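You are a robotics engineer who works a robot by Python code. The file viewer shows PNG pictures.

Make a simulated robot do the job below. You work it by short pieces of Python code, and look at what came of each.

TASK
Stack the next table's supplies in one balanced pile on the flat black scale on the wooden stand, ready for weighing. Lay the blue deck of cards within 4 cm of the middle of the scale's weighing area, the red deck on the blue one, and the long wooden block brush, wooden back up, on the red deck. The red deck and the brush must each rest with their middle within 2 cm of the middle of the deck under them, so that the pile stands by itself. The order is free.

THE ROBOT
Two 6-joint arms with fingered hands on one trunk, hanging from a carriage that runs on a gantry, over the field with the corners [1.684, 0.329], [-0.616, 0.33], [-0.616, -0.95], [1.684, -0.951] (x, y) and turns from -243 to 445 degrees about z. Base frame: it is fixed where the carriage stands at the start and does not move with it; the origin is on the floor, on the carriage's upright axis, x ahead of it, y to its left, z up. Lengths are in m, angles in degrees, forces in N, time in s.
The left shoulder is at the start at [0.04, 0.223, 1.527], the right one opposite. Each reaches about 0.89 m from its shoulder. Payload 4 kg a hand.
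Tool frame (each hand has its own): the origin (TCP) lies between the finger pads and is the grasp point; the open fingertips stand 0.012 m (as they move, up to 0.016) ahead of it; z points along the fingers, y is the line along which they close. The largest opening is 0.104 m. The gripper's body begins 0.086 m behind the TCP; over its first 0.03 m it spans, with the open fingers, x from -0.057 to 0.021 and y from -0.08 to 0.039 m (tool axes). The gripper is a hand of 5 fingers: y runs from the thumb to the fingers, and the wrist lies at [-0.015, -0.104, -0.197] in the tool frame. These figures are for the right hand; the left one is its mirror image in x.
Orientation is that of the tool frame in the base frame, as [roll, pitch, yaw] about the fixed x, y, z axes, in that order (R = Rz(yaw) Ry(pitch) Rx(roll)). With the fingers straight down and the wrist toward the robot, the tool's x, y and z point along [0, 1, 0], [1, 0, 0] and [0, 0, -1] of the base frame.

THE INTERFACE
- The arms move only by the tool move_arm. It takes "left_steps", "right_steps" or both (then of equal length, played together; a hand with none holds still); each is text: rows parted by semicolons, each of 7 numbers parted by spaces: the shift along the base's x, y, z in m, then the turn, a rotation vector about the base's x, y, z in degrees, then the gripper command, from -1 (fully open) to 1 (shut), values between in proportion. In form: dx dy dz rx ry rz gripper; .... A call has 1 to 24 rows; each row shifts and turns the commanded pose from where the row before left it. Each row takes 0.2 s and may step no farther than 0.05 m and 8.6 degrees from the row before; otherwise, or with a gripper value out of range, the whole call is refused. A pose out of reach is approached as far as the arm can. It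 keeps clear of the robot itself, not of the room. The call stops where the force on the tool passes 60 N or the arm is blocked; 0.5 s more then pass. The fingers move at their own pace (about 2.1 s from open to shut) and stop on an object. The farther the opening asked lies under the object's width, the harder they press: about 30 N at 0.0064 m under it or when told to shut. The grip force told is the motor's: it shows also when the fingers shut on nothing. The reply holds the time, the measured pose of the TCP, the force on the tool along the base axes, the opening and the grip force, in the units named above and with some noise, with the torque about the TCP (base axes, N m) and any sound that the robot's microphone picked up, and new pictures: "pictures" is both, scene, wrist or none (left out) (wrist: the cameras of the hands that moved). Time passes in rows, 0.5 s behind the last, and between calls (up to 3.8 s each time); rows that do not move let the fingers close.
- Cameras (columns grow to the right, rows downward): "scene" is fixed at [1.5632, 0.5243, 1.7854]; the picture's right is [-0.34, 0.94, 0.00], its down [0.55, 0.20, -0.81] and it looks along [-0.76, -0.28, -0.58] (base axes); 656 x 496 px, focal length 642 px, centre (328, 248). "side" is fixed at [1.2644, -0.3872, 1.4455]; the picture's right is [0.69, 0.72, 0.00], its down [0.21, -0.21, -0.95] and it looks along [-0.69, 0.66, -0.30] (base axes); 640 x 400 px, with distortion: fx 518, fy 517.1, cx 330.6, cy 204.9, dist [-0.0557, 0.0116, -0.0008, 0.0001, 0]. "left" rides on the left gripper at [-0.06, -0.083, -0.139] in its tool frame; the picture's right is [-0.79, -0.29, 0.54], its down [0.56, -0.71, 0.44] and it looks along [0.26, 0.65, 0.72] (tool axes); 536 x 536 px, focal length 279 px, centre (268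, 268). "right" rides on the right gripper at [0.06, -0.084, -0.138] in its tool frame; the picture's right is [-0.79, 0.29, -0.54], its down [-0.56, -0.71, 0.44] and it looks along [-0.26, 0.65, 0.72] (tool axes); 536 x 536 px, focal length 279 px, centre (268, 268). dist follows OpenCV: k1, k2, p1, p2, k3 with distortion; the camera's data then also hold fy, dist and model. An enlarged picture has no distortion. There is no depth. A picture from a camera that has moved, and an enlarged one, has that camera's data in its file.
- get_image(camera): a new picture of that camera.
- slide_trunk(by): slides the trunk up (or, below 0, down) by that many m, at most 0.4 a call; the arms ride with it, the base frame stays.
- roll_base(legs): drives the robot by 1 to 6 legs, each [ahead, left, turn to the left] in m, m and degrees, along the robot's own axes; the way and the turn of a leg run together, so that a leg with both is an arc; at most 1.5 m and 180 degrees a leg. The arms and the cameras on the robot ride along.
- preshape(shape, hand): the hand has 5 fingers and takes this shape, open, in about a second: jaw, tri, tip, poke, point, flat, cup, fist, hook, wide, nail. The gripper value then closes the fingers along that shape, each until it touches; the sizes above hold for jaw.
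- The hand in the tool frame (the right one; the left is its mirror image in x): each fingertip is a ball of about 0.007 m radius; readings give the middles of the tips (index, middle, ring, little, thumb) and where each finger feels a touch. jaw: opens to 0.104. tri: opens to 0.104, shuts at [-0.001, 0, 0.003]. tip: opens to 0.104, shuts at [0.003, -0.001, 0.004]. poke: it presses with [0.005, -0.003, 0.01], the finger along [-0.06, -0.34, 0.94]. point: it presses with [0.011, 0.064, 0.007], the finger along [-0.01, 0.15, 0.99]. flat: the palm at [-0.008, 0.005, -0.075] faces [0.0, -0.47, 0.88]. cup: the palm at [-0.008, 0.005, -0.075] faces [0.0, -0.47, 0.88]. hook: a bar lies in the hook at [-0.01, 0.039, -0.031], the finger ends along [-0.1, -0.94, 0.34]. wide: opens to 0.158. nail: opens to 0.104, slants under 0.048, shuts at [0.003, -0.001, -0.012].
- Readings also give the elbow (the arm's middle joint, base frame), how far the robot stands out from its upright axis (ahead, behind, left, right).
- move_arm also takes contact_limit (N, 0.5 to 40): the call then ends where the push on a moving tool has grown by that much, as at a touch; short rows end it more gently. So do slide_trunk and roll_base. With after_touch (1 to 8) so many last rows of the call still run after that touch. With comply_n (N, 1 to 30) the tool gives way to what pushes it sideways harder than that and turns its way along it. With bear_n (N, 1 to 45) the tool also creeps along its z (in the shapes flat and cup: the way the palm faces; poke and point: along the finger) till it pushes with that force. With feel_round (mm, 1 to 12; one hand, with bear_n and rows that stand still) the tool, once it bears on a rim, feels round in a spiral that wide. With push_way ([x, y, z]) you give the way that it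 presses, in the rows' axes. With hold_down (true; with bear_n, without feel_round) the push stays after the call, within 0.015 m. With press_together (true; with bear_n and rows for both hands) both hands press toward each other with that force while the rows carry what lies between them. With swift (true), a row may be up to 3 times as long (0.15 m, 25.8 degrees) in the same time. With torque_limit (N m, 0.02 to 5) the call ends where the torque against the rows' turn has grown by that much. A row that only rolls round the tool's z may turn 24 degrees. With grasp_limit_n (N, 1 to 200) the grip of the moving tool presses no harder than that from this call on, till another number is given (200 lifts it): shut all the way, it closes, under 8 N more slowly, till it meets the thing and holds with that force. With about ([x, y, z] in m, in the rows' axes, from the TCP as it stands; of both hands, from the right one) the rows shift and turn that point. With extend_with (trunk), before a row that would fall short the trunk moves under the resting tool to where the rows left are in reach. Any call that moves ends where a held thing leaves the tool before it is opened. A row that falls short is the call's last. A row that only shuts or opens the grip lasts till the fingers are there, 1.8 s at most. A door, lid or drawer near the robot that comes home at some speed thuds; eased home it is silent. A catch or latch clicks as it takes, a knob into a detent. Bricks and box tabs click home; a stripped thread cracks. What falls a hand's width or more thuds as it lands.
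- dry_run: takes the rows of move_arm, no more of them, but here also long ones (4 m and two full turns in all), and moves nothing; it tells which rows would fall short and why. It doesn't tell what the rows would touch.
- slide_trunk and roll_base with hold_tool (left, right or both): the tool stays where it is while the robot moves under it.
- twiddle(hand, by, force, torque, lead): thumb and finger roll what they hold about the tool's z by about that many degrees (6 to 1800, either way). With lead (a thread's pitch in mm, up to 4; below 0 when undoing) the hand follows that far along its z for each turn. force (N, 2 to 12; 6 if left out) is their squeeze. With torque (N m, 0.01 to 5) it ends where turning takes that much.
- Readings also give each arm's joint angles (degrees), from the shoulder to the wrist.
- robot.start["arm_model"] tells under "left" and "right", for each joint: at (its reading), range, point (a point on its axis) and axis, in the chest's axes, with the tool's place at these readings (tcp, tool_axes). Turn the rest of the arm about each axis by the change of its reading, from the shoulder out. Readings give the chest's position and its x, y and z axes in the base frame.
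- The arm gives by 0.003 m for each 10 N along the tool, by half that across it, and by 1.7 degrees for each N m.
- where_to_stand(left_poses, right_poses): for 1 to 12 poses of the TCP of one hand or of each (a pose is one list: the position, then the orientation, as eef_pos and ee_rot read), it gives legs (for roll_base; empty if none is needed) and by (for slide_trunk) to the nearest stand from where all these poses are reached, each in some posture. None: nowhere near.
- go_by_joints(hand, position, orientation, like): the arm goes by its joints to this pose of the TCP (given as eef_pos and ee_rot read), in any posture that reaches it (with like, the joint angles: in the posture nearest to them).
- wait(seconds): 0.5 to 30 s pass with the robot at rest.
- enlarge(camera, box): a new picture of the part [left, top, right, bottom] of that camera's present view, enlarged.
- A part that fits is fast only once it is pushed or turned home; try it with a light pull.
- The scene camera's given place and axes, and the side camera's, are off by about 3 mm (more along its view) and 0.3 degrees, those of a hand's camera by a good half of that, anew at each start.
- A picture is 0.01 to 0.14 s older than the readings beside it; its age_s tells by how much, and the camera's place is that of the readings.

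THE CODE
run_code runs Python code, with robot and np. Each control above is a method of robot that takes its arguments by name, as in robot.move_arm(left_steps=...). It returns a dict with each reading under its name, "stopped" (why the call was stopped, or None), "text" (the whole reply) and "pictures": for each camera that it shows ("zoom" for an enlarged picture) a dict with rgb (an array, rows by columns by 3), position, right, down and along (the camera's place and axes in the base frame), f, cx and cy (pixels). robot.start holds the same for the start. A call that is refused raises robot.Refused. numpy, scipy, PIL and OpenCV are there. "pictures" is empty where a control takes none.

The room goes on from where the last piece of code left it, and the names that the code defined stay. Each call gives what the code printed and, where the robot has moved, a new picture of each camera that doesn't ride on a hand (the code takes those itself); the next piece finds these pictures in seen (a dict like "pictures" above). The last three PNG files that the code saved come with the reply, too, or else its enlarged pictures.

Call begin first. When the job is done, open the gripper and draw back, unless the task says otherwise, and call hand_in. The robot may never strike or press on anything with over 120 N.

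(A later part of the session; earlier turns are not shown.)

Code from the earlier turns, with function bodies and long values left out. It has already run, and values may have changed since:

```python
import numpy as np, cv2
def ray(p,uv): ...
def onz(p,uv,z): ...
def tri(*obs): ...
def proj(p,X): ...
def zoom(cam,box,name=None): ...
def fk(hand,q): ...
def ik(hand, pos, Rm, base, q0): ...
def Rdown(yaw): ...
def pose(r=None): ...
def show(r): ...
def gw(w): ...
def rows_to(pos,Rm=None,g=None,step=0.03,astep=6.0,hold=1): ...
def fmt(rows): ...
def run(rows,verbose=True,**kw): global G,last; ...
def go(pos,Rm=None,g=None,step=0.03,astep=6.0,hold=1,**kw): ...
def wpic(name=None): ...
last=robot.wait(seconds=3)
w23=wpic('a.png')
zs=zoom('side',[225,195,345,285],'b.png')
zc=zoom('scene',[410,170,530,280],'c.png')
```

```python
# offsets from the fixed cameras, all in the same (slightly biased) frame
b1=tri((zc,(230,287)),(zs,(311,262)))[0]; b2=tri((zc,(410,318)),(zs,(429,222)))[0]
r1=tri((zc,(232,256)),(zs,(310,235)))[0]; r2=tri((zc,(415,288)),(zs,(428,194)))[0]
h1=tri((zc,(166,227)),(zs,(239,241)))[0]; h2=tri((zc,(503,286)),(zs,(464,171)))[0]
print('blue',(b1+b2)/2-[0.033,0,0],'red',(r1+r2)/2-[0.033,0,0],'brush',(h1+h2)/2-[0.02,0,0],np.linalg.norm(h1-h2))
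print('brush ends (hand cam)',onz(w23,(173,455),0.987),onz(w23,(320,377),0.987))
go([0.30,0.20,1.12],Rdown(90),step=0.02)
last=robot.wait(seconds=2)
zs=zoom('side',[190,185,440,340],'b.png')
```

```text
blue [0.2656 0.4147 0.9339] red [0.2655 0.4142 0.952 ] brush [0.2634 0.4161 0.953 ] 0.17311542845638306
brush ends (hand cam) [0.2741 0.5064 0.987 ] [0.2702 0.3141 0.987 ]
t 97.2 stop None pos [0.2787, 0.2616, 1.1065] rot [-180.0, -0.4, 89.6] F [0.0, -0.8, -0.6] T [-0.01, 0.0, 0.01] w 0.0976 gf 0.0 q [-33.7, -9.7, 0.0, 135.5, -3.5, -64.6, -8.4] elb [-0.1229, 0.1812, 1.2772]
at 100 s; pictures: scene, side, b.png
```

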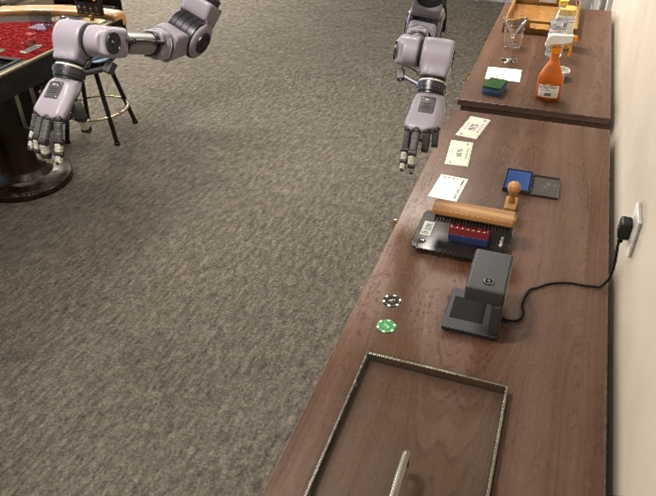

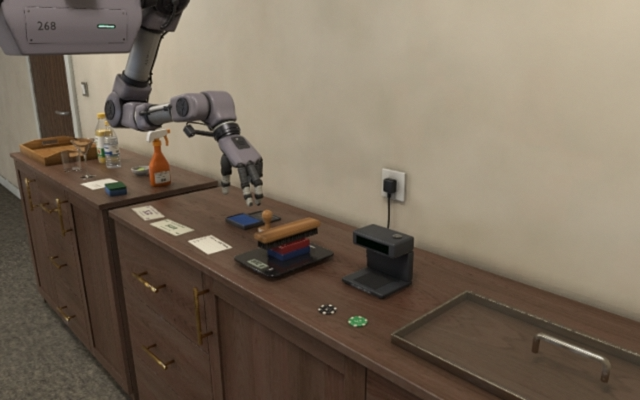

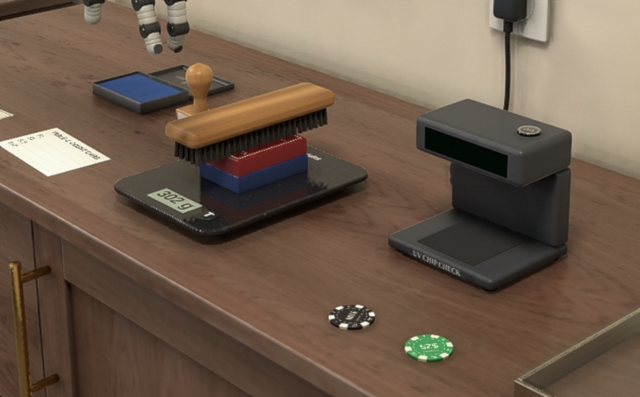

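```python
last=robot.roll_base(legs=[[0,-0.15,0]]); show(last)
last=robot.wait(seconds=3)
zs=zoom('side',[190,185,440,340],'b.png')
```

```text
t 103.3 stop None pos [0.2787, 0.1146, 1.1059] rot [-180.0, -0.4, 89.8] F [0.4, -0.5, -0.4] T [0.0, 0.03, -0.01] w 0.0976 gf 0.1 q [-33.7, -9.9, 0.0, 135.6, -3.5, -64.7, -8.6] elb [-0.1278, 0.0308, 1.2764]
at 107 s; pictures: scene, side, b.png
```

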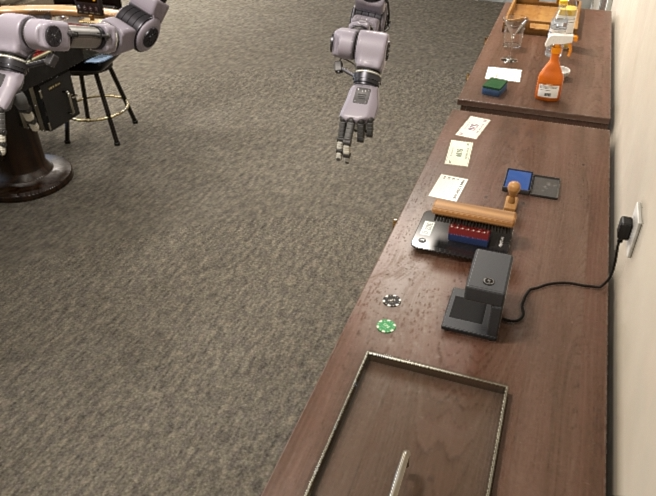

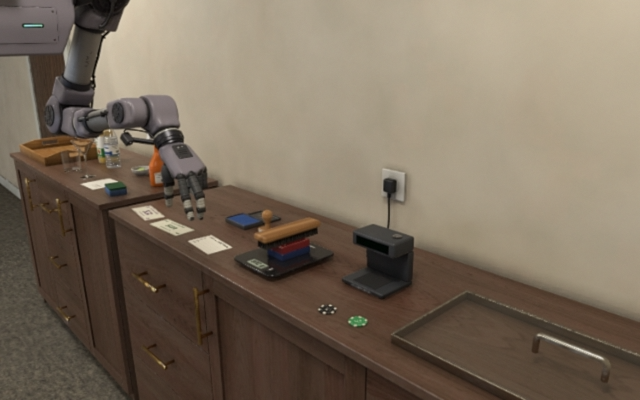

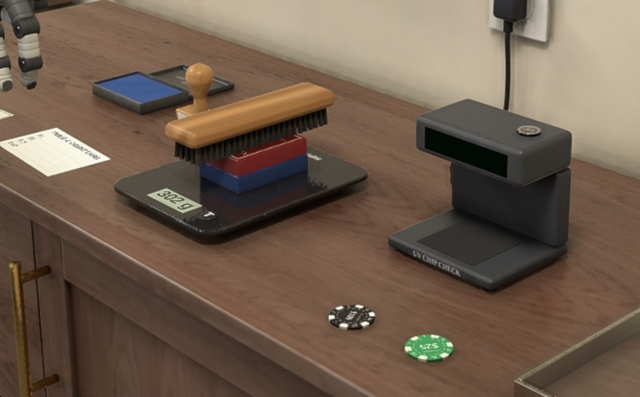

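Request:
hand_in()

```text
Handed in.
```

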